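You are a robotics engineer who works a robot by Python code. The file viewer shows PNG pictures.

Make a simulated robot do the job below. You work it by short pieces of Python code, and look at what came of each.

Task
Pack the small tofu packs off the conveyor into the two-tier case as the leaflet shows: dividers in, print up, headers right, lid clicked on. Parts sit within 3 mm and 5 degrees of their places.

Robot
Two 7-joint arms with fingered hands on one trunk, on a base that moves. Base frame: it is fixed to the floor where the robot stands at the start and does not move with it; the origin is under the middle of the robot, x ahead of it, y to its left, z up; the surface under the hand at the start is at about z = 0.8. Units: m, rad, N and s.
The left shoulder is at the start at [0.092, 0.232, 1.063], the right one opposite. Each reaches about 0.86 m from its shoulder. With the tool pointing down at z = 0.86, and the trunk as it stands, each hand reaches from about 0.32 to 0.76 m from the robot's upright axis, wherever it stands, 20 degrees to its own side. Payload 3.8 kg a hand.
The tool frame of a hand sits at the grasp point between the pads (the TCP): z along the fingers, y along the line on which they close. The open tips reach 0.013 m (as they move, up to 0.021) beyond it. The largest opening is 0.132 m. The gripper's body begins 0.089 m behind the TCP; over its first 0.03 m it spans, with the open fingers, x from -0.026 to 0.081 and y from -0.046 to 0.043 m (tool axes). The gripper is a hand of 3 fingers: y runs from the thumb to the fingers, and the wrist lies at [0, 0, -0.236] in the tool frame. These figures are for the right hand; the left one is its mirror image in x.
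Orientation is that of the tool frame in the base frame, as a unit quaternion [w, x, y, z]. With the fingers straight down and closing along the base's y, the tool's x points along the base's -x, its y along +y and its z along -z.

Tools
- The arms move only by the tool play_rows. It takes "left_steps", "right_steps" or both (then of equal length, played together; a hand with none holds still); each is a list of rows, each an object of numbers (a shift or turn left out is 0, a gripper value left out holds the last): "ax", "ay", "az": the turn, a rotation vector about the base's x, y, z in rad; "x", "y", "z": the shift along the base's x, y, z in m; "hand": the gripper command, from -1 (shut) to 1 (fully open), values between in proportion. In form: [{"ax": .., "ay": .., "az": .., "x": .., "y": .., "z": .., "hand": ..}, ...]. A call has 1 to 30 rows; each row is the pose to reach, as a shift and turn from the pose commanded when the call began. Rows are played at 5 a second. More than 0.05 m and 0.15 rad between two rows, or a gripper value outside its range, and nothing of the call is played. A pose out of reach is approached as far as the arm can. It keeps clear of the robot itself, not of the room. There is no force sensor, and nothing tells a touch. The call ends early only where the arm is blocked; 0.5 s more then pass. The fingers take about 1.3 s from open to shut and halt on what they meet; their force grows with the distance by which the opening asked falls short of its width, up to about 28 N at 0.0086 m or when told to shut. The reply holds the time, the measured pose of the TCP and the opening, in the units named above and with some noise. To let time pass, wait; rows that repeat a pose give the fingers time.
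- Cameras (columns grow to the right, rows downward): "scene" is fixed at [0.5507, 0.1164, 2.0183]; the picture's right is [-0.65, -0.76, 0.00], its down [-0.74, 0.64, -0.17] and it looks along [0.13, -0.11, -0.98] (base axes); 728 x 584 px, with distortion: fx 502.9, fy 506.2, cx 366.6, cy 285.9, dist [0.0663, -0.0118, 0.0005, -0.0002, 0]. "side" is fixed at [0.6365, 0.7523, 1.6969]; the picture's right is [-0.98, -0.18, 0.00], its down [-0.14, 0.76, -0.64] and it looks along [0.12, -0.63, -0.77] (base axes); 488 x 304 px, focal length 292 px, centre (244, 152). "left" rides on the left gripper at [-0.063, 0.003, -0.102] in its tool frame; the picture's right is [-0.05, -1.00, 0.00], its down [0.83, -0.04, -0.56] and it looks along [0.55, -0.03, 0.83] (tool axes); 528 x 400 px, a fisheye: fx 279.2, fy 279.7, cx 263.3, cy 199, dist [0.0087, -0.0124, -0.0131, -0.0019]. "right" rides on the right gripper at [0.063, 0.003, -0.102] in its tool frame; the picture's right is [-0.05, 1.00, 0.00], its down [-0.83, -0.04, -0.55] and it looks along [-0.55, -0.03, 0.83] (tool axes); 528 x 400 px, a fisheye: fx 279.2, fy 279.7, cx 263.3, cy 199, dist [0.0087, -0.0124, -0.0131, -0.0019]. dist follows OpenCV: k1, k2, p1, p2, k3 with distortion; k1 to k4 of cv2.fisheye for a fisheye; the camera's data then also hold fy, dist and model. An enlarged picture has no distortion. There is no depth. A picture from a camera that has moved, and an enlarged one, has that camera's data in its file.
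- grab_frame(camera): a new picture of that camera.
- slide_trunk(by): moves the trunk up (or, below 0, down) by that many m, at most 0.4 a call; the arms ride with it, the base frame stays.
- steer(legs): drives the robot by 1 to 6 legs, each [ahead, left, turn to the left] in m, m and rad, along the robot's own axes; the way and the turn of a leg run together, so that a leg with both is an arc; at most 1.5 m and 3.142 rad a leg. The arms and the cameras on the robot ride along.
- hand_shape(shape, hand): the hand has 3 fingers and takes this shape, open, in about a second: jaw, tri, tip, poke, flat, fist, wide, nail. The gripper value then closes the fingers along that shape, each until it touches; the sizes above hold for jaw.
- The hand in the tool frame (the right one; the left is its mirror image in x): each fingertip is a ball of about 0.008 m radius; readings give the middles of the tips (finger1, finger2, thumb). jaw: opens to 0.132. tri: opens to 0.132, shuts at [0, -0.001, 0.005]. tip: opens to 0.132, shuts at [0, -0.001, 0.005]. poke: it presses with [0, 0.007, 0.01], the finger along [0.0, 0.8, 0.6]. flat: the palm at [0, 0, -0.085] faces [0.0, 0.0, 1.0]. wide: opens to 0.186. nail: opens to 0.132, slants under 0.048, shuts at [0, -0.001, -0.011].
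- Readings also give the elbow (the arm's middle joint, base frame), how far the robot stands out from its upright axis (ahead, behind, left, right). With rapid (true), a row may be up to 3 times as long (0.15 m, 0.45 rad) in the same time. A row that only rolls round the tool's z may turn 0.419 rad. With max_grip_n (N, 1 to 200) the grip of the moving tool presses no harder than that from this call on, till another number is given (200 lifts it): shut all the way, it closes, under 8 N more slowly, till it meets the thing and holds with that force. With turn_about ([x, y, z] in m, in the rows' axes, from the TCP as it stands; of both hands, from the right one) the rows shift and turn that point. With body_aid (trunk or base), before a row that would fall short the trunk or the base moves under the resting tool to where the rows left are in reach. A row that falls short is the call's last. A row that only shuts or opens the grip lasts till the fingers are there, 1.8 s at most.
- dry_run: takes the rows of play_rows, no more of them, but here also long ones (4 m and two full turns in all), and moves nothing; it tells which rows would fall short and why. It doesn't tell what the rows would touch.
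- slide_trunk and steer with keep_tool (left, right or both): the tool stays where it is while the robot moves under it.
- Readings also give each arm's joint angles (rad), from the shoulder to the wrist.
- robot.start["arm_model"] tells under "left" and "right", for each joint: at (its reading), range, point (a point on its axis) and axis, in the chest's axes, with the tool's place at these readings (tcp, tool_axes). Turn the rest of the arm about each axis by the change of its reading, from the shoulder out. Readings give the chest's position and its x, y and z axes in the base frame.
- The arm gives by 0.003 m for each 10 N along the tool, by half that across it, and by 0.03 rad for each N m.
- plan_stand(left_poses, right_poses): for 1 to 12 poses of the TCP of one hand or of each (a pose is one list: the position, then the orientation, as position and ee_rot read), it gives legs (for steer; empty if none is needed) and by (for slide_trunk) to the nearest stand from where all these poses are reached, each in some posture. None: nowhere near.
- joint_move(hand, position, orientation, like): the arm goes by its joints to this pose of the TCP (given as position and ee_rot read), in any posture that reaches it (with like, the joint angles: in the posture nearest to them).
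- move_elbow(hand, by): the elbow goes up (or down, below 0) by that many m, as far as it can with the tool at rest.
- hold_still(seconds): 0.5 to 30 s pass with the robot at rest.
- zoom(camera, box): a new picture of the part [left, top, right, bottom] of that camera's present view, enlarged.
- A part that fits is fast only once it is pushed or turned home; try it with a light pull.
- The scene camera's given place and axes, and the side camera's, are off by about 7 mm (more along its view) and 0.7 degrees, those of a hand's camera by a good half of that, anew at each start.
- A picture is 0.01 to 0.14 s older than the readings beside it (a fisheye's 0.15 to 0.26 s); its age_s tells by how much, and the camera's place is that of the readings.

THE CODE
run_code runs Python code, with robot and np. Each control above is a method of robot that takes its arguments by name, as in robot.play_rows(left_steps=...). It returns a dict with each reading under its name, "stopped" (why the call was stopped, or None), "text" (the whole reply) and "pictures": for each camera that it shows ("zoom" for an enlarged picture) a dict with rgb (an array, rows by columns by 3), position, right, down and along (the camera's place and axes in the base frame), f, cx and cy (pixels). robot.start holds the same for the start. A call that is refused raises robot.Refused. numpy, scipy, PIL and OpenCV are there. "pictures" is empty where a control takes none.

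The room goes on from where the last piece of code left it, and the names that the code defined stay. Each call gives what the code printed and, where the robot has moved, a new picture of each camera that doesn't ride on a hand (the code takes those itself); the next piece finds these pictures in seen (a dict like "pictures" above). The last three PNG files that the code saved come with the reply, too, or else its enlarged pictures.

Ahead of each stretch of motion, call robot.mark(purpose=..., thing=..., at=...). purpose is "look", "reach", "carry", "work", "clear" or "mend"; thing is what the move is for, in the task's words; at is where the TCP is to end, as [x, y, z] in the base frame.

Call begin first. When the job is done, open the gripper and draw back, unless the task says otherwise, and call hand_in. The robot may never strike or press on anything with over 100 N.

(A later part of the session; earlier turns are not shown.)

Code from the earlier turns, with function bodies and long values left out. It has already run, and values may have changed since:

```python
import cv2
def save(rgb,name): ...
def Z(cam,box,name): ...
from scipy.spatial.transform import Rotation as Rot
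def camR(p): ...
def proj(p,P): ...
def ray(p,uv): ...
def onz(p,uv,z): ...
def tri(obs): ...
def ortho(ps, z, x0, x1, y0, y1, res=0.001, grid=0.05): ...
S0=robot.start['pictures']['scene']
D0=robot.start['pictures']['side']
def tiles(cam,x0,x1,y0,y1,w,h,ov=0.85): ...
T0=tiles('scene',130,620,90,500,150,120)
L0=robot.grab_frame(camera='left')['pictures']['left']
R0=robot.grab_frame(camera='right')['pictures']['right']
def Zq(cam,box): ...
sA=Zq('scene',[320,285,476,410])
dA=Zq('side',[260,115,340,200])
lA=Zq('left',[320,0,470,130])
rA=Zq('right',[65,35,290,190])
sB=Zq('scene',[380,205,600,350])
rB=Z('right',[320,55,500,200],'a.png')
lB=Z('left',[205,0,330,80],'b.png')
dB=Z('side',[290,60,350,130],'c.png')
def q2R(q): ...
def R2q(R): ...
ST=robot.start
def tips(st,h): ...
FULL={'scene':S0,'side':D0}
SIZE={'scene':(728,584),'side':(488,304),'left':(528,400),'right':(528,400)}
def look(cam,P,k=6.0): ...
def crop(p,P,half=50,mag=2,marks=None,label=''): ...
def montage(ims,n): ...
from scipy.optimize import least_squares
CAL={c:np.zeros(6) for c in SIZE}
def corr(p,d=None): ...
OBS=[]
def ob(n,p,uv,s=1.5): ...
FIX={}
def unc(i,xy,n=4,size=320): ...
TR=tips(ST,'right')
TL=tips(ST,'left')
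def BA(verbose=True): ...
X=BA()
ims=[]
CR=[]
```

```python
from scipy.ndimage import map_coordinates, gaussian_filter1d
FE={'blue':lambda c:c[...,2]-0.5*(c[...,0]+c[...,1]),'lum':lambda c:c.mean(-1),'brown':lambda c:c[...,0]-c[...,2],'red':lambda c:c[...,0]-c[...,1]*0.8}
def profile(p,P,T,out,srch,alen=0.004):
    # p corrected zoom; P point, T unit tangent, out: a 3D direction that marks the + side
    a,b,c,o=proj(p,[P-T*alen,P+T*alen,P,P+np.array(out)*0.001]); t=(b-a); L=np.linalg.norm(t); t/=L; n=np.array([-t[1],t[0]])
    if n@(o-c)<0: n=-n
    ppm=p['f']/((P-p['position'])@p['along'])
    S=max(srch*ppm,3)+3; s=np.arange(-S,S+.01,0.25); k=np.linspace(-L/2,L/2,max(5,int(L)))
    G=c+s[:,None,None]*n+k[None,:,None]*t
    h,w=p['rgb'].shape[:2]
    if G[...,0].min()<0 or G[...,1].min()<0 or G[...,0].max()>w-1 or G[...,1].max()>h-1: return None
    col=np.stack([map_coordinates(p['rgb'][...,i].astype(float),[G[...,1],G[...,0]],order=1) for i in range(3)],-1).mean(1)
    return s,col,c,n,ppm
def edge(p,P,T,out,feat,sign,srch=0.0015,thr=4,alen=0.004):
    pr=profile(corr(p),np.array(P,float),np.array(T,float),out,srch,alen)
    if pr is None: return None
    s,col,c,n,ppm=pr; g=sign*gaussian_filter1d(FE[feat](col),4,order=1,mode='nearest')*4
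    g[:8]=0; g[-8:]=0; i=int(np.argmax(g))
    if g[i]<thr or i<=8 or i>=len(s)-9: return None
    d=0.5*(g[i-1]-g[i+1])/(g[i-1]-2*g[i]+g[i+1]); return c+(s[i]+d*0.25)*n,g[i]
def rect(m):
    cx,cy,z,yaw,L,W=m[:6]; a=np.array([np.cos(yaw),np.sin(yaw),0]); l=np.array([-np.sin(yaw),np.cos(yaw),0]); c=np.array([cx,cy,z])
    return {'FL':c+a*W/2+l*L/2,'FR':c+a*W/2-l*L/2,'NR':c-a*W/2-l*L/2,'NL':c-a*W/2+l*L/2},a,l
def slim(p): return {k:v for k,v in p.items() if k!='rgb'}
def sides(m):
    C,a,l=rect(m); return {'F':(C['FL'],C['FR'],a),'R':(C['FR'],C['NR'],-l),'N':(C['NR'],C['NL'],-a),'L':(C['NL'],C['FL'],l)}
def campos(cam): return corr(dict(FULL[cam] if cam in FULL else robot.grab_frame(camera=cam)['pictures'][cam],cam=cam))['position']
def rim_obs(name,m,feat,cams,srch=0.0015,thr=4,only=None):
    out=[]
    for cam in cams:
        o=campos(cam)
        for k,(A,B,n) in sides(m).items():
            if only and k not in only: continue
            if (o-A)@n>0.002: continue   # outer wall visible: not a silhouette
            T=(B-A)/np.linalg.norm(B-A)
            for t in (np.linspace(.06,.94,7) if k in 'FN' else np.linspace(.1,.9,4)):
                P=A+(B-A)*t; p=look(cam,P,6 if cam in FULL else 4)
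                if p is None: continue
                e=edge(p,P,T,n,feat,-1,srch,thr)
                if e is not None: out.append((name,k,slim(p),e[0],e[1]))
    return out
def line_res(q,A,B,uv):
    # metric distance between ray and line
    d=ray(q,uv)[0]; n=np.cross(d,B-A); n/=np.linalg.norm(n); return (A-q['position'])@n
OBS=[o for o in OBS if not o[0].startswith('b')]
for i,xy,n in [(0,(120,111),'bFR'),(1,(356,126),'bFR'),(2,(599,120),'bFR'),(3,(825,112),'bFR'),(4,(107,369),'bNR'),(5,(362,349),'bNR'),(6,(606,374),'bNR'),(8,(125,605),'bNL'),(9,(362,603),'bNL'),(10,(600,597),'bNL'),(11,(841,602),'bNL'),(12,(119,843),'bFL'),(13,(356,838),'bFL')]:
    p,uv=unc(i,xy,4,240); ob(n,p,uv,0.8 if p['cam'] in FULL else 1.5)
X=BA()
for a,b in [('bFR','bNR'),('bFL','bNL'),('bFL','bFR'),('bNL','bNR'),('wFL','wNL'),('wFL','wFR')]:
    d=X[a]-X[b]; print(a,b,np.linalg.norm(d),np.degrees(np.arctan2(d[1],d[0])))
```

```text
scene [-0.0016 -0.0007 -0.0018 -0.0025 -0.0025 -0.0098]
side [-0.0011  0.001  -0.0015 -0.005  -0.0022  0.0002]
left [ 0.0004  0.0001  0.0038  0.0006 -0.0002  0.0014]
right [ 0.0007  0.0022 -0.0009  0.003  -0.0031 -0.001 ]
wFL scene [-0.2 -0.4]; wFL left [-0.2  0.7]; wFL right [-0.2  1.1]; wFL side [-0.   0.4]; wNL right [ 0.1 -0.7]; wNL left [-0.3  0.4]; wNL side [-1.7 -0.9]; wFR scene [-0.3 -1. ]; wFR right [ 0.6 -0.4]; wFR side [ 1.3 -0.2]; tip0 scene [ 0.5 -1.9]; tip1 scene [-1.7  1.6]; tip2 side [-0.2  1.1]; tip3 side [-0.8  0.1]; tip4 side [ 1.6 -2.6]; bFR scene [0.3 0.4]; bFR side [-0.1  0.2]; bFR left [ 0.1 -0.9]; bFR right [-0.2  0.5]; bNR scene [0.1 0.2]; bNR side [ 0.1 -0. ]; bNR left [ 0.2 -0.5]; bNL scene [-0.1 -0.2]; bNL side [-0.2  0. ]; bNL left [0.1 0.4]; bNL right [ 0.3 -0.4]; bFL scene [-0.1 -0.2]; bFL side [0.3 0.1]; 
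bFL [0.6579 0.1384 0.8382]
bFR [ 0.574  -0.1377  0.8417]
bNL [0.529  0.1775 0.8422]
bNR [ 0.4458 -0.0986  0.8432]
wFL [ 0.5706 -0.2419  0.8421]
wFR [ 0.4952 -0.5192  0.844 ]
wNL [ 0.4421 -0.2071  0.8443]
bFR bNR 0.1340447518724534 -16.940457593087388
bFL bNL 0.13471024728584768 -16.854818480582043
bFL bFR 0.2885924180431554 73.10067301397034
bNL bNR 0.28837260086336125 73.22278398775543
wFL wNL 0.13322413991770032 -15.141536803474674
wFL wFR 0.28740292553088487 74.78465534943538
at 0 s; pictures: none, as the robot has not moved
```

```python
MOD={'blue':np.array([0.5517,0.0199,0.842,np.radians(-16.86),0.2885,0.134]),
     'white':np.array([0.4686,-0.3630,0.843,np.radians(-15.2),0.2885,0.134])}
LOBS=rim_obs('blue',MOD['blue'],'blue',['scene','side','left','right'],0.002)+rim_obs('white',MOD['white'],'lum',['scene','side','left','right'],0.002)
print(len(LOBS))
def BA2(verbose=True):
    cams=list(SIZE); mods=list(MOD)
    def isc(n): return n[0] in 'bw' and n[1:] in('FL','FR','NL','NR')
    names=sorted({o[0] for o in OBS if o[0] not in FIX and not isc(o[0])})
    X0=[tri([(corr(o[1]),o[2]) for o in OBS if o[0]==n])[0] for n in names]; nm=6*len(mods)
    def f(x):
        d={c:x[6*i:6*i+6] for i,c in enumerate(cams)}; M=dict(zip(mods,x[24:24+nm].reshape(-1,6))); X=dict(zip(names,x[24+nm:].reshape(-1,3))); X.update(FIX)
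        for k in('blue','white'):
            for c,P in rect(M[k])[0].items(): X[k[0]+c]=P
        r=[((proj(corr(p,d[p['cam']]),X[n])[0]-uv)/s) for n,p,uv,s in OBS]
        SD={k:sides(M[k]) for k in mods}
        r.append([line_res(corr(p,d[p['cam']]),*SD[n][k][:2],uv)/0.0004 for n,k,p,uv,g in LOBS])
        for c in cams:
            k=1 if c in('scene','side') else 0.55
            r.append(d[c]/(k*np.array([.004,.004,.007,.007,.007,.007])))
        r.append((M['blue'][4:]-M['white'][4:])/0.0002)
        return np.concatenate(r)
    s=least_squares(f,np.r_[np.concatenate([CAL[c] for c in cams]),np.ravel([MOD[k] for k in mods]),np.ravel(X0)],x_scale=0.001,loss='soft_l1',max_nfev=25)
    for i,c in enumerate(cams): CAL[c]=s.x[6*i:6*i+6]
    for i,k in enumerate(mods): MOD[k]=s.x[24+6*i:30+6*i]
    X=dict(zip(names,s.x[24+nm:].reshape(-1,3)))
    if verbose:
        for c in cams: print(c,CAL[c])
        for k in mods: print(k,MOD[k],np.degrees(MOD[k][3]))
        for i,o in enumerate(OBS): print(o[0],o[1]['cam'],np.round(s.fun[2*i:2*i+2]*o[3],1),end='; ')
        print(); lr=s.fun[2*len(OBS):2*len(OBS)+len(LOBS)]*0.4; G={}
        for o,e in zip(LOBS,lr): G.setdefault((o[0],o[2]['cam'],o[1]),[]).append(round(e,1))
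        for k,v in G.items(): print(k,np.array(v))
        for n in names: print(n,X[n])
    return X
X=BA2()
```

```text
101
scene [-0.0036  0.0008 -0.0035 -0.0049 -0.0041 -0.0113]
side [ 0.0012  0.0006  0.0004 -0.0062 -0.0002 -0.0048]
left [ 0.0001 -0.0002  0.0038 -0.0015 -0.0018 -0.0005]
right [ 0.0003  0.0027 -0.0013  0.0042 -0.002  -0.0009]
blue [ 0.5525  0.0194  0.8422 -0.2947  0.2892  0.1346] -16.882572808555558
white [ 0.4688 -0.3649  0.8423 -0.2677  0.2892  0.1346] -15.337373731950887
wFL scene [-0.6 -1.7]; wFL left [ 0.9 -0.2]; wFL right [-0.9  1.6]; wFL side [-1.5 -0.6]; wNL right [ 0.1 -2.1]; wNL left [-3.   0.4]; wNL side [-2.  -0.2]; wFR scene [-0.6 -1.8]; wFR right [ 0.1 -1.6]; wFR side [ 0.2 -0.8]; tip0 scene [ 0.6 -1.3]; tip1 scene [-1.5  2. ]; tip2 side [-0.1  1.1]; tip3 side [-0.5 -0.1]; tip4 side [ 0.3 -3.8]; bFR scene [ 0.  -0.5]; bFR side [-1.3 -0.7]; bFR left [ 0.7 -1. ]; bFR right [-0.5  1.3]; bNR scene [0.5 0.1]; bNR side [-0.  -0.1]; bNR left [-1.1  0.3]; bNL scene [-0.1 -0. ]; bNL side [-0.4  0.9]; bNL left [-1.2  0.7]; bNL right [ 0.6 -0.1]; bFL scene [-1.1 -0.1]; bFL side [-0.2 -2.2]; 
('blue', 'scene', 'F') [0.1 0.1 0.1 0.2 0.1 0.1 0. ]
('blue', 'scene', 'R') [0.1 0.2 0.1 0.1]
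('blue', 'scene', 'N') [ 0.2 -0.  -0.   0.   0.1  0.1]
('blue', 'scene', 'L') [0.1 0.1 0.1 0.1]
('blue', 'side', 'F') [ 0.1  0.1  0.1  0.1  0.1  0.  -0. ]
('blue', 'side', 'R') [-0.1 -0.1  0.   0.1]
('blue', 'left', 'F') [0.  0.1 0.1]
('blue', 'left', 'R') [-0.1 -0.1  0.   0.1]
('blue', 'left', 'N') [-0.2  0.1  0.   0.   0.1  0.1  0.1]
('blue', 'left', 'L') [0.1 0.2]
('blue', 'right', 'F') [ 0.1 -0.   0. ]
('blue', 'right', 'L') [-0.   0.   0.1 -0. ]
('white', 'scene', 'F') [ 0.   0.1  0.1  0.  -0.   0.1 -0. ]
('white', 'scene', 'R') [-0.1 -0.1]
('white', 'scene', 'N') [0.]
('white', 'side', 'F') [ 0.   0.1  0.   0.1  0.  -0.1 -0.1]
('white', 'side', 'R') [-0.   0.   0.1]
('white', 'left', 'F') [ 0.1 -0.  -0.  -0.1]
('white', 'left', 'N') [-0.1  0.   0.1  0.   0.1 -0.   0. ]
('white', 'right', 'F') [ 0.1  0.1 -0.1 -0.  -0.  -0.  -0.1]
('white', 'right', 'R') [-0.1 -0.   0.2  0.1]
('white', 'right', 'L') [-0. -0. -0.  0.]
at 0 s; pictures: 267_zoom.png, 269_zoom.png, 271_zoom.png
```

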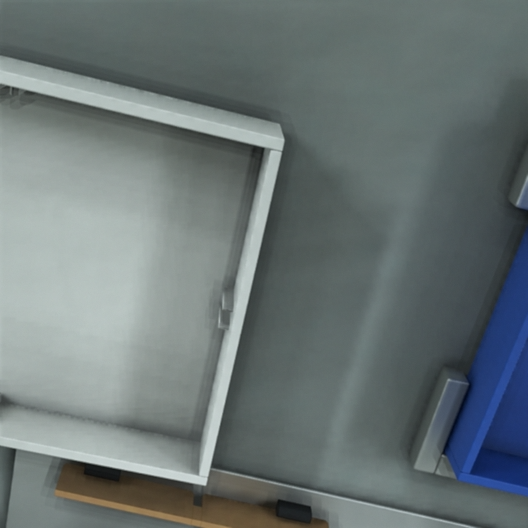

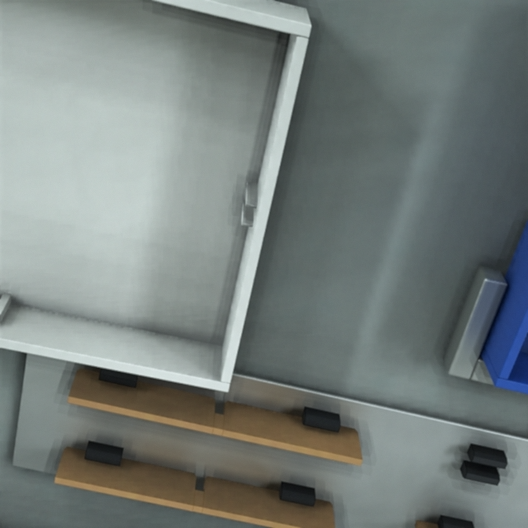

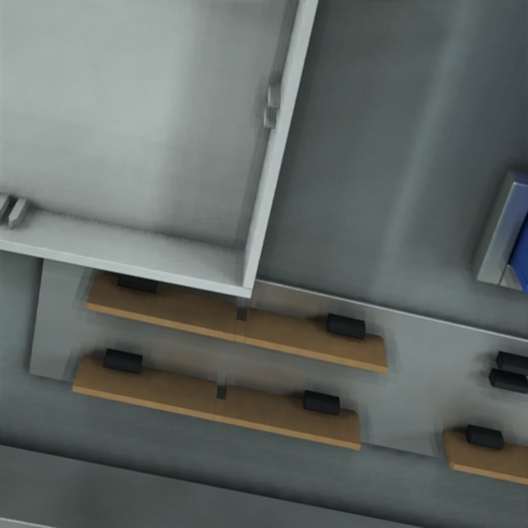

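```python
def setframe():
    global YAW,AH,LE,OC,RC
    YAW=MOD['blue'][3]; AH=np.array([np.cos(YAW),np.sin(YAW),0]); LE=np.array([-np.sin(YAW),np.cos(YAW),0]); OC=np.array([MOD['blue'][0],MOD['blue'][1],0]); RC=np.c_[AH,LE,[0,0,1]]
setframe()
def W(a,l=None,z=None):
    c=np.array(a,float) if l is None else np.array([a,l,z],float); return OC+c@RC.T
def C(P): return (np.array(P,float)-OC)@RC
def planeview(cam,O,U,V,ur,vr,res,grid=0.01,k=6,step=None,lab=(0,0)):
    # picture right=U, up=V; O + u U + v V
    us=np.arange(ur[0],ur[1],res); vs=np.arange(vr[1],vr[0],-res)
    UU,VV=np.meshgrid(us,vs); P=O+UU.reshape(-1,1)*U+VV.reshape(-1,1)*V
    out=np.zeros(UU.shape+(3,),np.uint8); best=np.zeros(UU.shape)
    step=step or (0.12 if cam in FULL else 0.05)
    if isinstance(cam,str):
        ps=[look(cam,O+u*U+v*V,k) for u in np.linspace(ur[0],ur[1],2*int((ur[1]-ur[0])/step+1)+1)[1::2] for v in np.linspace(vr[0],vr[1],2*int((vr[1]-vr[0])/step+1)+1)[1::2]]
    else: ps=cam
    for p in ps:
        if p is None: continue
        q=corr(p); uv=proj(q,P).astype(np.float32); h,w=p['rgb'].shape[:2]; u=uv[:,0].reshape(UU.shape); v=uv[:,1].reshape(UU.shape)
        im=cv2.remap(p['rgb'],u,v,cv2.INTER_CUBIC); m=np.minimum(np.minimum(u,w-1-u),np.minimum(v,h-1-v)); s=m>best; out[s]=im[s]; best[s]=m[s]
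    return out,(ur,vr,res)
def ticks(out,meta,grid=0.01,su=1,every=2,lines=False):
    ur,vr,res=meta; out=out.copy()
    for i in range(int(np.ceil(ur[0]/grid)),int(ur[1]/grid)+1):
        c=int(round((i*grid-ur[0])/res)); cv2.line(out,(c,0),(c,6),(255,255,0),1); cv2.line(out,(c,out.shape[0]-6),(c,out.shape[0]),(255,255,0),1)
        if i%every==0: cv2.putText(out,'%d'%round(su*i*grid*1000),(c-12,17),0,0.35,(255,255,0),1)
    for i in range(int(np.ceil(vr[0]/grid)),int(vr[1]/grid)+1):
        r=int(round((vr[1]-i*grid)/res)); cv2.line(out,(0,r),(6,r),(255,255,0),1); cv2.line(out,(out.shape[1]-6,r),(out.shape[1],r),(255,255,0),1)
        if i%every==0: cv2.putText(out,'%d'%round(i*grid*1000),(8,r+4),0,0.35,(255,255,0),1)
    return out
EZ=np.array([0,0,1.])
def top(cam,z,ar,lr,res=0.0004,grid=0.01,every=2,k=6,gain=1.0,raw=False):
    o,m=planeview(cam,W(0,0,z),-LE,AH,(-lr[1],-lr[0]),ar,res,k=k)
    if gain!=1: o=(255*(o/255.)**(1/gain)).astype(np.uint8)
    return (o,m) if raw else ticks(o,m,grid,-1,every)
a=top('scene',0.832,(0.10,0.20),(-0.33,0.33),0.0005); b=top('side',0.832,(0.10,0.20),(-0.33,0.33),0.0005); c=top('right',0.832,(0.10,0.20),(-0.33,0.33),0.0005,k=3)
save(np.vstack([a,b,c]),'a.png')
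a=top('scene',0.85,(0.19,0.43),(-0.40,0.42),0.0006); b=top('side',0.85,(0.19,0.43),(-0.40,0.42),0.0006)
save(np.vstack([a,b]),'b.png')
```

```text
at 0 s; pictures: a.png, b.png
```

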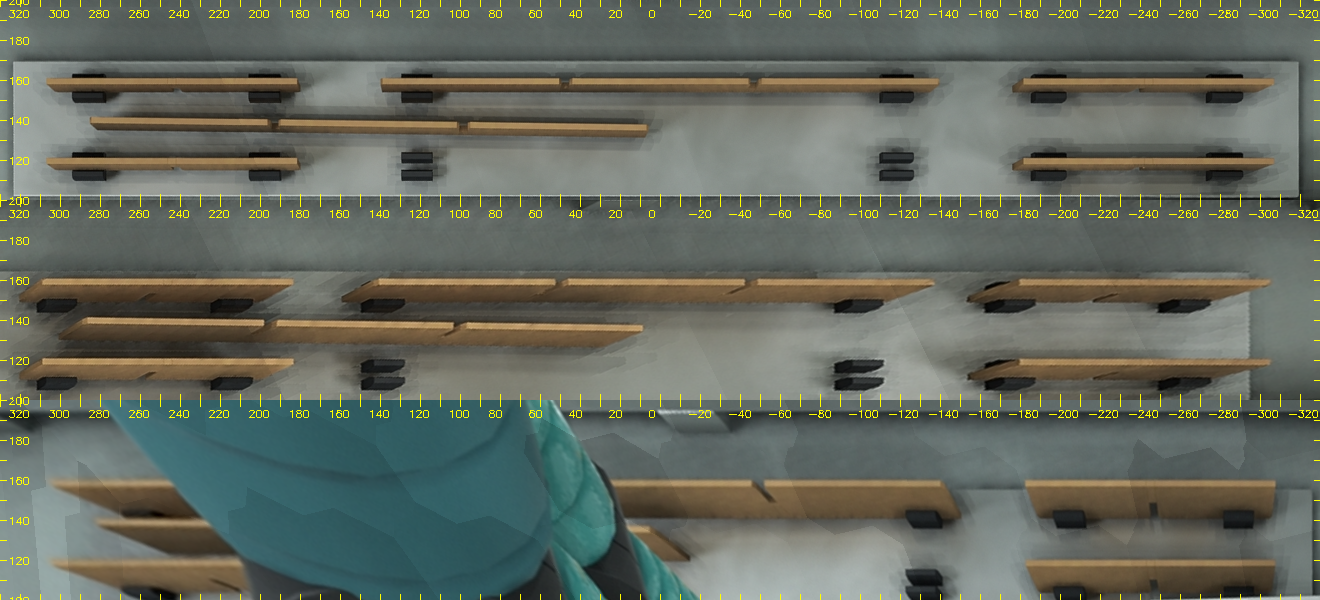

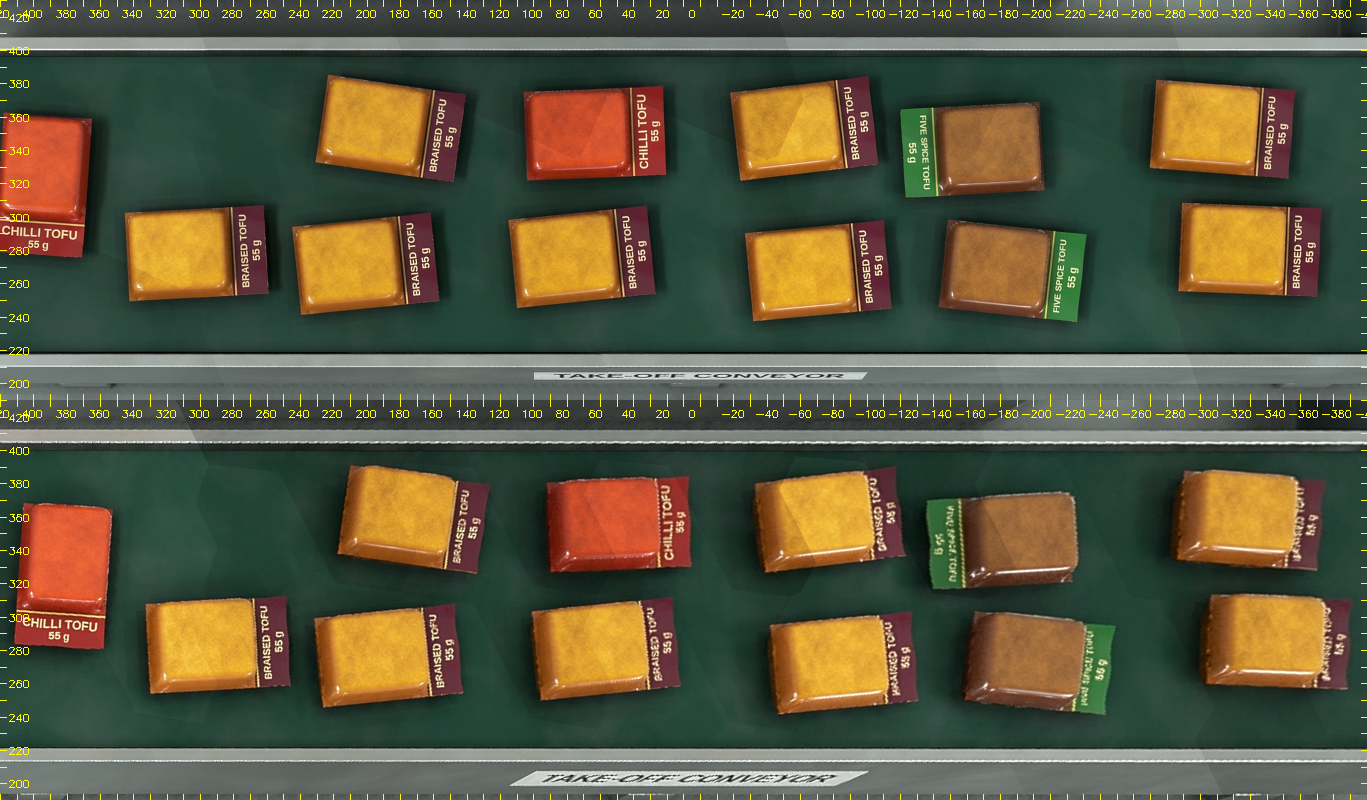

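```python
a=top('scene',0.868,(0.22,0.40),(-0.24,0.0),0.0004,every=2); b=top('side',0.868,(0.22,0.40),(-0.24,0.0),0.0004); c=top('right',0.868,(0.22,0.40),(-0.24,0.0),0.0004,k=5)
d=top('right',0.880,(0.22,0.40),(-0.24,0.0),0.0004,k=5)
save(np.vstack([np.hstack([a,b]),np.hstack([c,d])]),'a.png')
def face(cam,a,lr,zr,res=0.0002,k=6,gain=1):
    o,m=planeview(cam,W(a,0,0),-LE,EZ,(-lr[1],-lr[0]),zr,res,k=k)
    if gain!=1: o=(255*(o/255.)**(1/gain)).astype(np.uint8)
    return ticks(o,m,0.005,-1,2)
save(np.vstack([face('right',0.1575,(-0.32,-0.03),(0.79,0.84),0.00022),face('right',0.0630,(-0.145,0.145),(0.795,0.85),0.00022,gain=1.6),face('left',0.0630,(-0.145,0.145),(0.795,0.85),0.00022,gain=1.6)]),'b.png')
p=look('right',W(0.265,-0.19,0.87)); save(p['rgb'][::-1,::-1].copy(),'c.png')
```

```text
at 0 s; pictures: a.png, b.png, c.png
```

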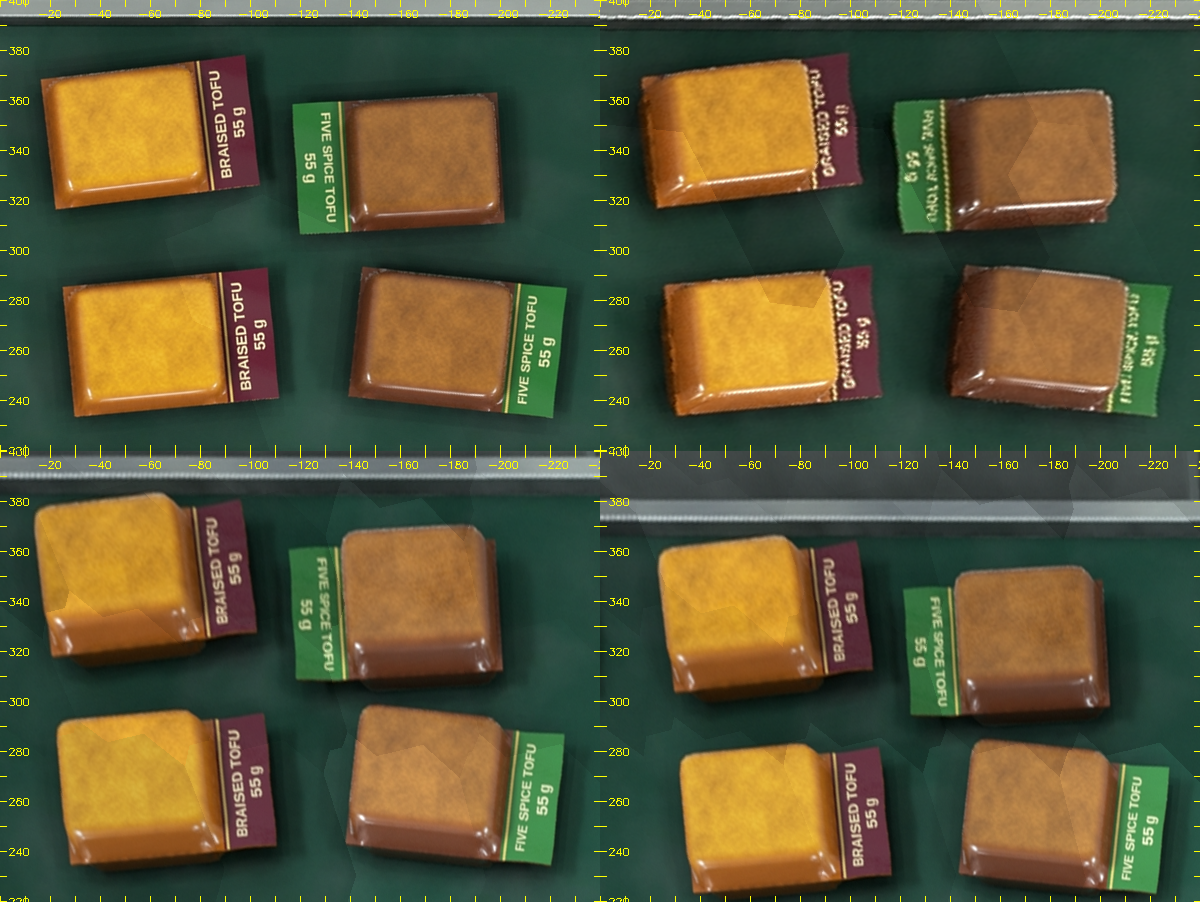

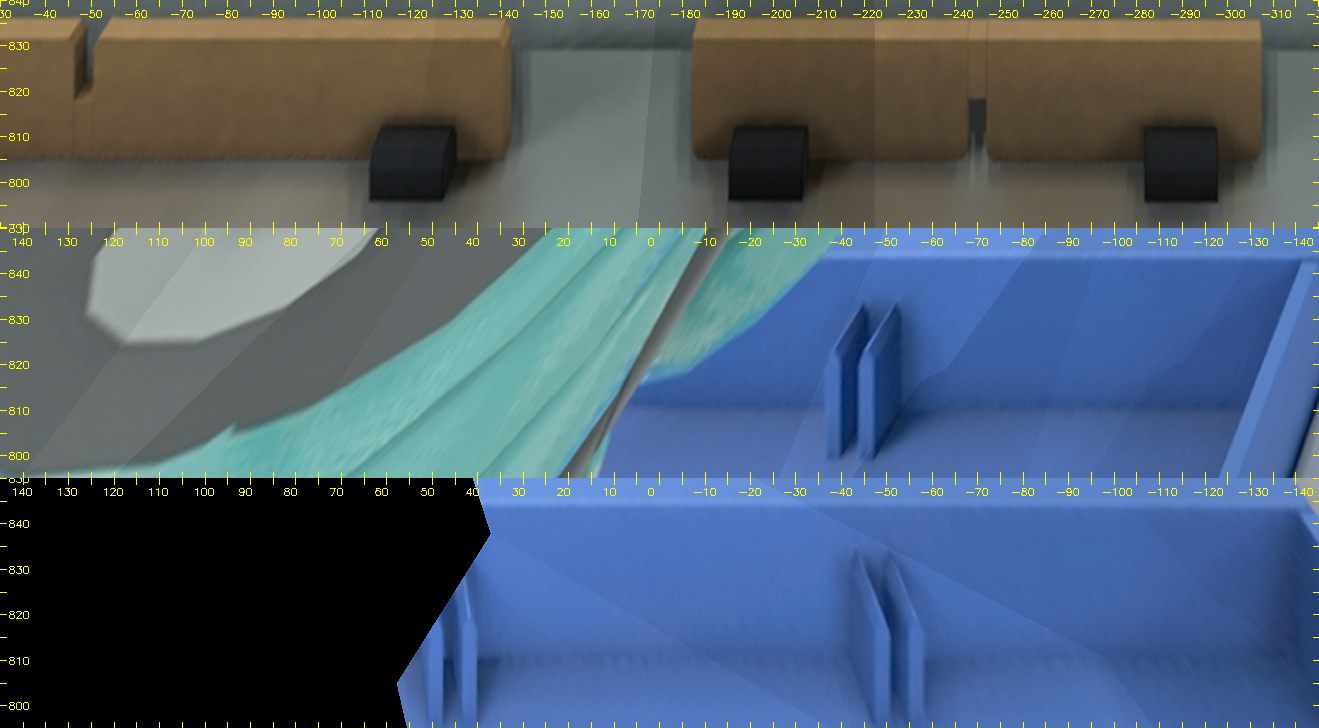

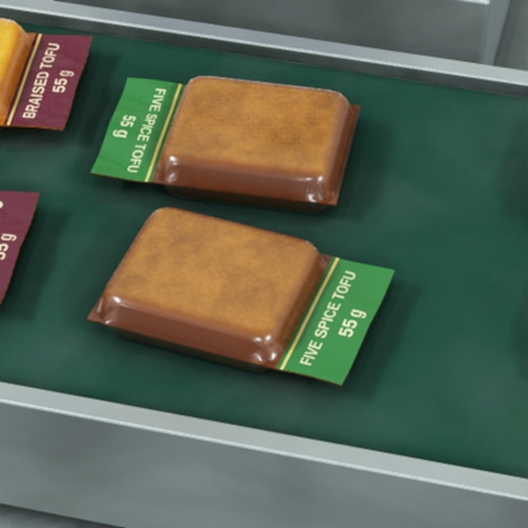

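```python
def Rdown(psi):
    # tool pointing down; tool y at angle psi from the case's ahead axis (ccw)
    y=np.cos(psi)*AH+np.sin(psi)*LE; z=-EZ; return np.c_[np.cross(y,z),y,z]
def pose(P,R): return [float(v) for v in list(P)+R2q(R)]
print('robot in case frame',C([0,0,0]))
for psi in (0,np.pi):
    Rp=[pose(W(a,l,z),Rdown(psi)) for a,l,z in [(0.35,-0.30,0.88),(0.35,-0.05,0.88),(0.35,0.06,0.88),(-0.032,-0.085,0.856),(-0.032,0.1,0.856),(-0.032,0.0,0.93),(0.03,-0.39,0.83),(0.35,-0.05,0.95)]]
    Lp=[pose(W(a,l,z),Rdown(psi)) for a,l,z in [(0.35,0.19,0.88),(0.33,0.39,0.88),(-0.032,-0.085,0.856),(-0.032,0.1,0.856),(-0.032,0.0,0.93),(0.01,0.39,0.83)]]
    r=robot.plan_stand(left_poses=Lp,right_poses=Rp); print(psi,r['text'])
p=Z('side',[330,0,488,304],'a.png')
p=Z('left',[170,110,400,400],'b.png')
```

```text
robot in case frame [-0.5231 -0.179   0.    ]
0 legs: None
by: None
3.141592653589793 legs: None
by: None
at 0 s; pictures: scene, side, a.png, b.png
```

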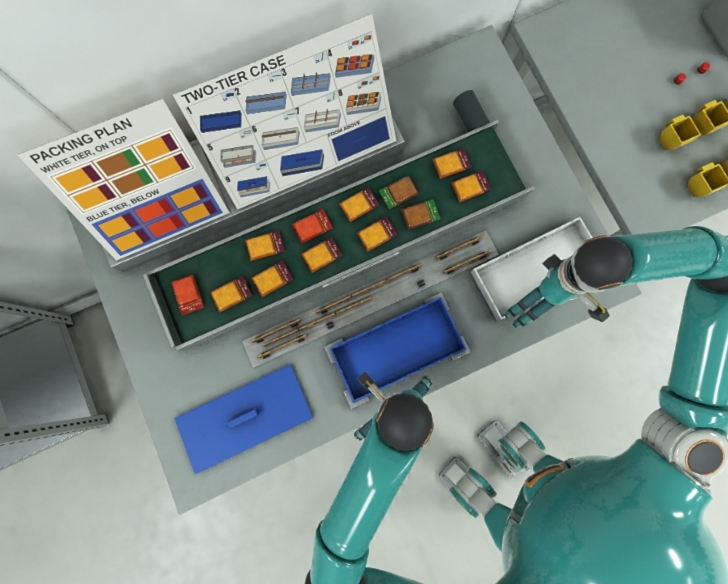

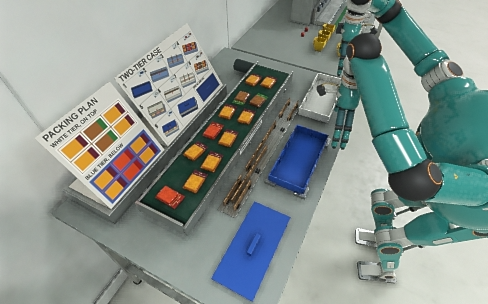

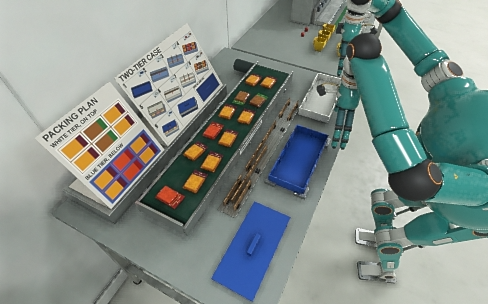

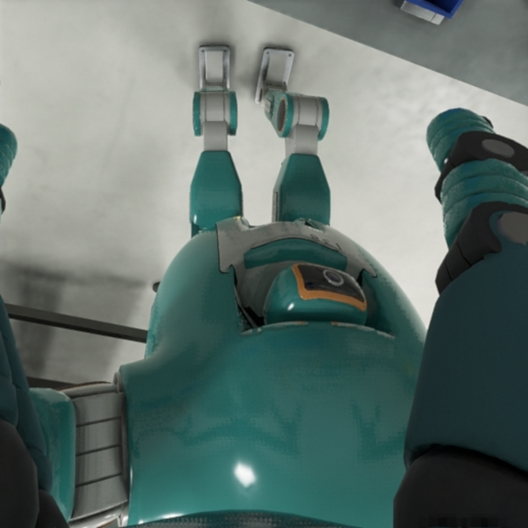

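```python
def Rd0(psi):
    y=np.array([np.cos(psi),np.sin(psi),0]); z=-EZ; return np.c_[np.cross(y,z),y,z]
def row(dp,rv,hand=None):
    d={'x':float(dp[0]),'y':float(dp[1]),'z':float(dp[2]),'ax':float(rv[0]),'ay':float(rv[1]),'az':float(rv[2])}
    if hand is not None: d['hand']=float(hand)
    return d
def dr(h,P,az):
    p0=np.array(ST[h+'_position']); 
    rows=[row((np.array([0.5,p0[1],1.0])-p0),[0,0,az]),row(np.array(P)-p0,[0,0,az])]
    return robot.dry_run(**{h+'_steps':rows})
import time
t=time.time()
for az in(-np.pi/2,np.pi/2):
  for P in [(0.70,-0.05,0.88),(0.74,-0.2,0.88),(0.30,0.0,0.856),(0.32,0.1,0.856),(0.32,0.0,0.95)]:
    print(az,P,dr('right',P,az)['text'].split('fingertips')[0])
print(time.time()-t)
```

```text
-1.5707963267948966 (0.7, -0.05, 0.88) right hand would fall short: row 2 (row 2: the arm is stretched; short by 0.013 m and 0.0 rad; no clear posture reaches the last pose from here; it does with the base 0.1 m ahead and 0.0 to the left; it does with the tool turned by [0.0, -0.262, 0.0] rad about the base axes; with body_aid the robot looks for a place from which the rows are in reach)
right 
-1.5707963267948966 (0.74, -0.2, 0.88) right hand would fall short: row 2 (row 2: the arm is stretched; short by 0.028 m and 0.0 rad; no clear posture reaches the last pose from here; it does with the base 0.1 m ahead and 0.0 to the left; it does with the tool turned by [0.367, -0.367, 0.0] rad about the base axes; with body_aid the robot looks for a place from which the rows are in reach)
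right 
-1.5707963267948966 (0.3, 0.0, 0.856) every row is in reach
right 
-1.5707963267948966 (0.32, 0.1, 0.856) every row is in reach
right 
-1.5707963267948966 (0.32, 0.0, 0.95) every row is in reach
right 
1.5707963267948966 (0.7, -0.05, 0.88) right hand would fall short: row 2 (row 2: the arm is stretched; short by 0.013 m and 0.0 rad; no clear posture reaches the last pose from here; it does with the base 0.1 m ahead and 0.0 to the left; it does with the tool turned by [0.0, -0.262, 0.0] rad about the base axes; with body_aid the robot looks for a place from which the rows are in reach)
right 
1.5707963267948966 (0.74, -0.2, 0.88) right hand would fall short: row 2 (row 2: joint 7 at its end (1 is at the shoulder); short by 0.028 m and 0.0 rad; no clear posture reaches the last pose from here; it does with the base 0.1 m ahead and 0.0 to the left; it does with the tool turned by [0.0, -0.524, 0.0] rad about the base axes; with body_aid the robot looks for a place from which the rows are in reach)
right 
1.5707963267948966 (0.3, 0.0, 0.856) every row is in reach
right 
1.5707963267948966 (0.32, 0.1, 0.856) every row is in reach
right 
1.5707963267948966 (0.32, 0.0, 0.95) every row is in reach
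right 
3.8688337802886963
at 0 s; pictures: scene, side
```

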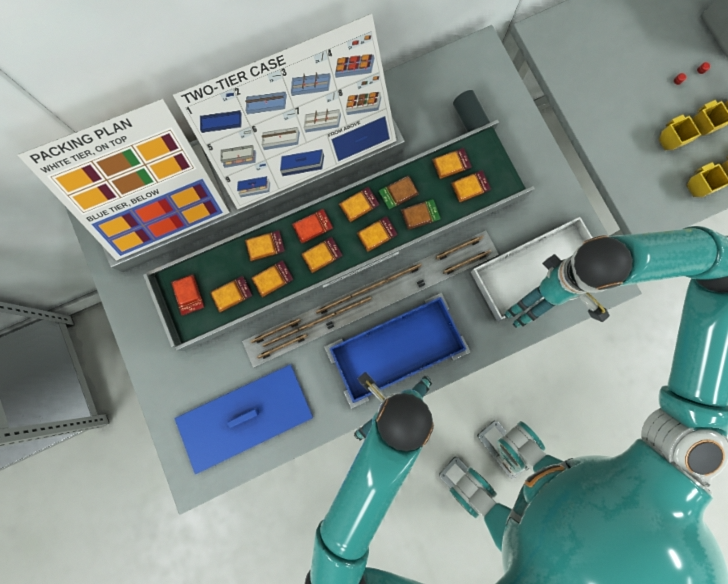

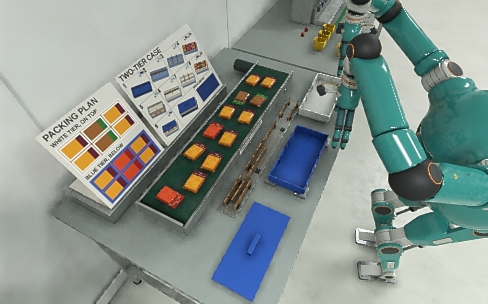

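```python
import re
def short(t):
    if 'every row' in t: return 'ok'
    m=re.search(r'\(row \d+: (.*?)(; no clear|; it does|; with body|\)$)',t,re.S); return m.group(1)[:90] if m else t[:120]
for az in(-np.pi/2,np.pi/2):
  for x in (0.29,0.26):
    for y,z in [(-0.13,0.85),(-0.03,0.85),(0.08,0.85),(-0.13,0.97),(-0.03,0.97),(0.08,0.97)]:
        print(round(az,1),x,y,z,short(dr('right',(x,y,z),az)['text']))
print(robot.plan_stand(right_poses=[pose(W(0.35,-0.05,0.88),Rdown(0))])['text'])
print(robot.plan_stand(right_poses=[pose(W(0.35,-0.05,0.88),Rdown(0)),pose(W(-0.03,0.0,0.86),Rdown(0))])['text'])
print(robot.plan_stand(right_poses=[pose(W(0.35,-0.05,0.88),Rdown(0)),pose(W(-0.03,0.0,0.86),Rdown(0))],left_poses=[pose(W(0.35,0.19,0.88),Rdown(0)),pose(W(-0.03,0.0,0.86),Rdown(0))])['text'])
```

```text
-1.6 0.29 -0.13 0.85 joint 4 at its end (1 is at the shoulder); short by 0.045 m and 0.0 rad; another posture o
-1.6 0.29 -0.03 0.85 ok
-1.6 0.29 0.08 0.85 ok
-1.6 0.29 -0.13 0.97 ok
-1.6 0.29 -0.03 0.97 ok
-1.6 0.29 0.08 0.97 ok
-1.6 0.26 -0.13 0.85 joint 4 at its end (1 is at the shoulder); short by 0.071 m and 0.0 rad; the last pose is 
-1.6 0.26 -0.03 0.85 ok
-1.6 0.26 0.08 0.85 ok
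-1.6 0.26 -0.13 0.97 ok
-1.6 0.26 -0.03 0.97 ok
-1.6 0.26 0.08 0.97 ok
1.6 0.29 -0.13 0.85 joint 4, 6 at its end (1 is at the shoulder); short by 0.034 m and 0.0 rad; another postur
1.6 0.29 -0.03 0.85 ok
1.6 0.29 0.08 0.85 ok
1.6 0.29 -0.13 0.97 ok
1.6 0.29 -0.03 0.97 ok
1.6 0.29 0.08 0.97 ok
1.6 0.26 -0.13 0.85 joint 4 at its end (1 is at the shoulder); short by 0.071 m and 0.0 rad; the last pose is 
1.6 0.26 -0.03 0.85 ok
1.6 0.26 0.08 0.85 ok
1.6 0.26 -0.13 0.97 ok
1.6 0.26 -0.03 0.97 ok
1.6 0.26 0.08 0.97 ok
legs: [[0.3, 0.075, 0.0]]
by: 0.0
legs: [[0.225, 0.075, 0.0], [0.0, 0.0, 0.262]]
by: 0.0
legs: None
by: None
at 0 s; pictures: scene, side
```

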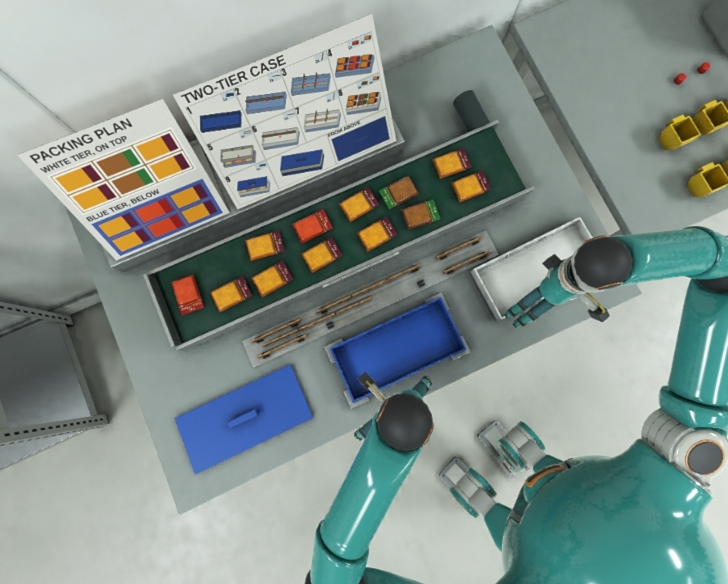

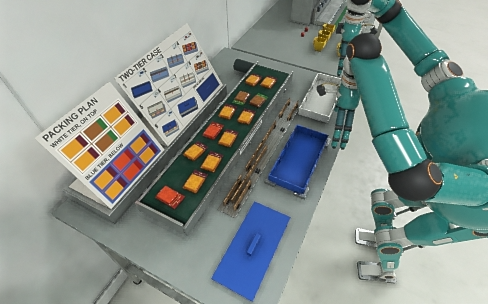

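```python
goal=W(-0.325,0.0,0)[:2]; th=YAW
V=np.array([[np.sin(th)/th,-(1-np.cos(th))/th],[(1-np.cos(th))/th,np.sin(th)/th]])
leg=np.linalg.solve(V,goal); print(goal,leg)
robot.mark(purpose='reach',thing='long divider',at=[float(v) for v in W(0.15,0.12,1.10)])
r=robot.steer(legs=[[float(leg[0]),float(leg[1]),float(th)]]); print(r['text']); ST=r
print(C(list(r['robot x, y, heading'][:2])+[0]), np.degrees(r['robot x, y, heading'][2]-YAW))
def gf(cam):
    p=robot.grab_frame(camera=cam)['pictures'][cam]; p['cam']=cam; return p
save(np.hstack([gf('left')['rgb'],gf('right')['rgb']]),'a.png')
```

```text
[0.2415 0.1138] [0.223  0.1486]
t: 2.3
left_position: [0.7328, 0.0953, 1.103]
left_ee_rot: [0.0, 0.143, 0.99, -0.001]
left_gripper_width: 0.1319
left_shape: jaw
left_fingertips: [[-0.0115, 0.0744, 0.005], [0.0115, 0.0735, 0.0048], [0.0001, -0.0748, 0.0045]]
left_joint angles: [2.417, 1.023, -1.114, 1.532, -1.134, 2.011, -0.374]
left_elbow: [0.6785, 0.3531, 1.2038]
right_position: [0.6104, -0.2322, 1.0959]
right_ee_rot: [0.0, 0.143, 0.99, -0.001]
right_gripper_width: 0.1318
right_shape: jaw
right_fingertips: [[0.0118, 0.0745, 0.0049], [-0.0113, 0.0734, 0.0047], [0.0, -0.075, 0.0032]]
right_joint angles: [2.391, 1.347, -1.147, 1.717, 2.066, -2.011, -0.518]
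right_elbow: [0.4012, -0.3952, 1.1943]
trunk travel left (down, up): [-0.35, 0.132]
robot x, y, heading: [0.2396, 0.1144, -0.285]
stands out: [0.565, 0.28, 0.43, 0.514]
chest position: [0.2857, 0.1009, 1.0486]
chest axes: [[0.8381, -0.2473, -0.4863], [0.2828, 0.9592, -0.0003], [0.4665, -0.1373, 0.8738]]
[-0.327  0.     0.   ] 0.5532756473270977
at 2 s; pictures: scene, side, a.png
```

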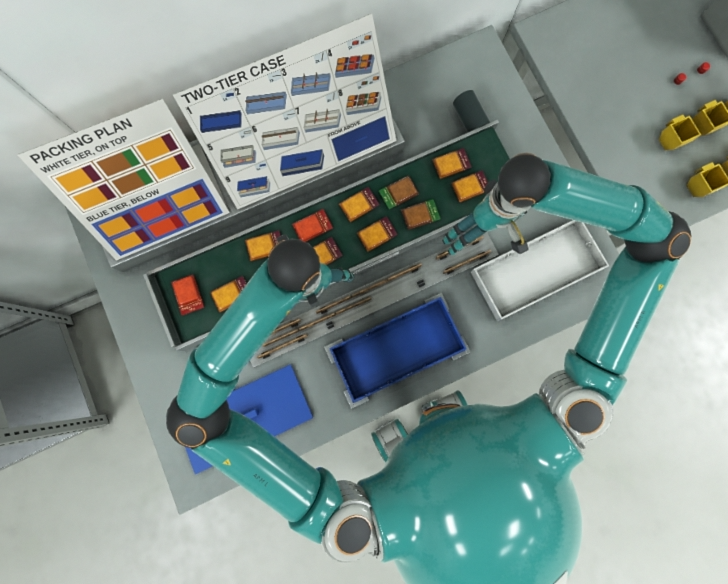

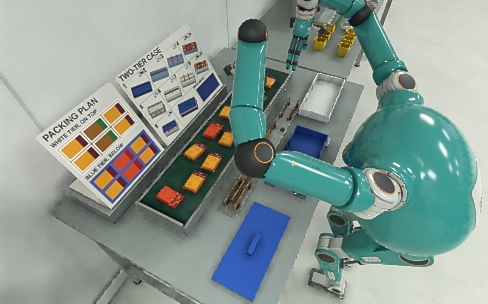

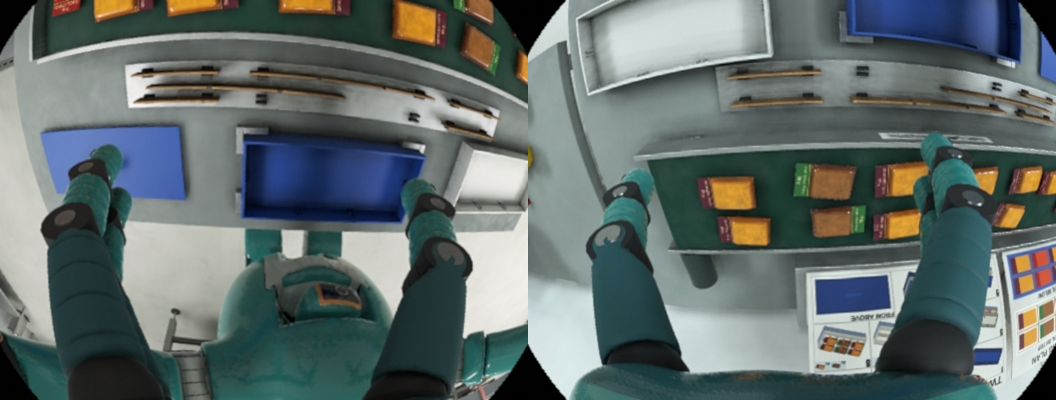

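```python
def mount(st,h,p):
    R=q2R(np.array(st[h+'_ee_rot'])/np.linalg.norm(st[h+'_ee_rot'])); return R.T@(np.array(p['position'])-st[h+'_position']), (camR(p)@R)[[0,2]].ravel()
for h,p0 in(('left',L0),('right',R0)):
    print(h,*mount(robot.start,h,p0)); print(h,*mount(ST,h,gf(h)))
new=rim_obs('blue',MOD['blue'],'blue',['left','right'],0.004)+rim_obs('white',MOD['white'],'lum',['left','right'],0.003)
def showres(L):
    G={}
    for n,k,p,uv,g in L: G.setdefault((n,p['cam'],k),[]).append(round(1000*line_res(corr(p),*sides(MOD[n])[k][:2],uv),1))
    for k,v in G.items(): print(k,np.array(v))
showres(new)
print(type(ST['left_ee_rot']),repr(ST['left_ee_rot']),repr(ST['left_position']))
save(np.vstack([top('left',0.8422,(-0.09,0.19),(-0.2,0.32),0.0005,k=3,gain=1.3),top('scene',0.8422,(-0.09,0.19),(-0.2,0.32),0.0005,gain=1.3)]),'a.png')
```

```text
left [-0.0647  0.0007 -0.1023] [-0.0479 -0.9989 -0.001   0.5538 -0.0273  0.8321]
left [-0.0647  0.0039 -0.1038] [-0.0531 -0.9986  0.0023  0.5571 -0.0276  0.83  ]
right [ 0.0638  0.0043 -0.1026] [-0.0513  0.9987 -0.0006 -0.5536 -0.0279  0.8323]
right [ 0.0636  0.0028 -0.1032] [-0.0527  0.9986 -0.004  -0.5541 -0.0259  0.832 ]
('blue', 'left', 'R') [-2.6 -2.3]
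('blue', 'left', 'N') [0.4 0.5 0.7 0.7 1.  1.1 1.3]
('blue', 'left', 'L') [3.1 3.4 3.3 3.3]
('blue', 'right', 'F') [0.9 1.4 1.2 1.1 1.2 1.2 1.1]
('blue', 'right', 'L') [0.4 0.3 0.3 0.3]
('white', 'left', 'N') [-1.  -0.8 -0.7 -0.6 -0.4 -0.3]
('white', 'right', 'F') [0.9 0.9 0.8 0.8 0.7 0.7 0.3]
('white', 'right', 'R') [-0.7 -0.7 -0.8 -0.9]
('white', 'right', 'N') [-0.8 -0.9]
<class 'list'> [0.0, 0.143, 0.99, -0.001] [0.7328, 0.0953, 1.103]
at 2 s; pictures: a.png
```

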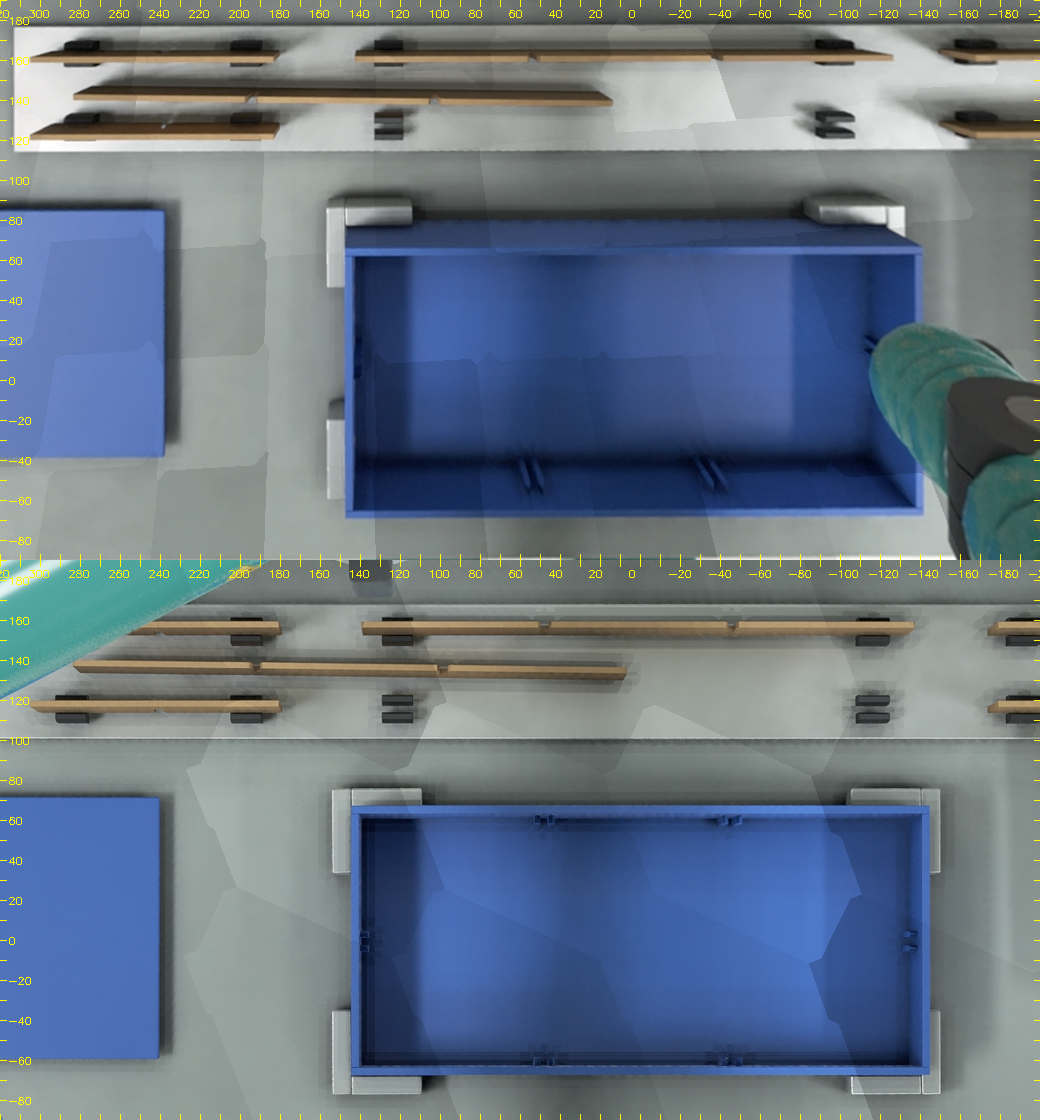

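```python
AM=robot.start['arm_model']
def fk(h,q,st):
    m=AM[h]; R=np.eye(3); t=np.zeros(3); pts=[]
    for i in range(7):
        ax=np.array(m['axis'][i]); ax/=np.linalg.norm(ax); p=np.array(m['point'][i]); Ri=Rot.from_rotvec(ax*(q[i]-m['at'][i])).as_matrix()
        pts.append(R@p+t); t=t+R@(p-Ri@p); R=R@Ri
    Cx=np.array(st['chest axes']).T; c=np.array(st['chest position'])
    return c+Cx@(R@np.array(m['tcp'])+t), Cx@R@np.array(m['tool_axes']).T, [c+Cx@p for p in pts]
for st in(robot.start,ST):
    for h in('left','right'):
        P,R,_=fk(h,st[h+'_joint angles'],st); print(h,P,np.array(st[h+'_position'])-P,Rot.from_matrix(q2R(st[h+'_ee_rot'])@R.T).as_rotvec())
r=robot.dry_run(left_steps=[{'z':0.0}],right_steps=[{'z':0.0}]); print(r)
print(tips(ST,'left'),tips(ST,'right'))
```

```text
left [0.477  0.1208 1.1041] [0.0007 0.0011 0.0005] [ 0.0001 -0.0008  0.0037]
right [ 0.452  -0.2287  1.0956] [0.0009 0.0001 0.001 ] [ 0.001  -0.0011 -0.0002]
left [0.7333 0.0954 1.1041] [-0.0005 -0.0001 -0.0011] [-0.002  -0.001  -0.0005]
right [ 0.6104 -0.2328  1.0957] [-0.      0.0006  0.0002] [-0.0012 -0.0015 -0.0004]
{'stopped': None, 'text': 'every row is in reach\nleft fingertips at the last pose, as now bent (base frame): [[0.765, 0.163, 1.1], [0.742, 0.17, 1.1], [0.712, 0.023, 1.101]]\nright fingertips at the last pose, as now bent (base frame): [[0.619, -0.158, 1.091], [0.642, -0.165, 1.091], [0.589, -0.305, 1.092]]', 'every row is in reach': '', 'left fingertips at the last pose, as now bent (base frame)': [[0.765, 0.163, 1.1], [0.742, 0.17, 1.1], [0.712, 0.023, 1.101]], 'right fingertips at the last pose, as now bent (base frame)': [[0.619, -0.158, 1.091], [0.642, -0.165, 1.091], [0.589, -0.305, 1.092]], 'pictures': {}}
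[[0.7649 0.1634 1.0979]
 [0.7426 0.169  1.0981]
 [0.7115 0.0236 1.0986]] [[ 0.6202 -0.1574  1.0908]
 [ 0.642  -0.165   1.0911]
 [ 0.5892 -0.3041  1.0928]]
at 2 s; pictures: scene, side
```

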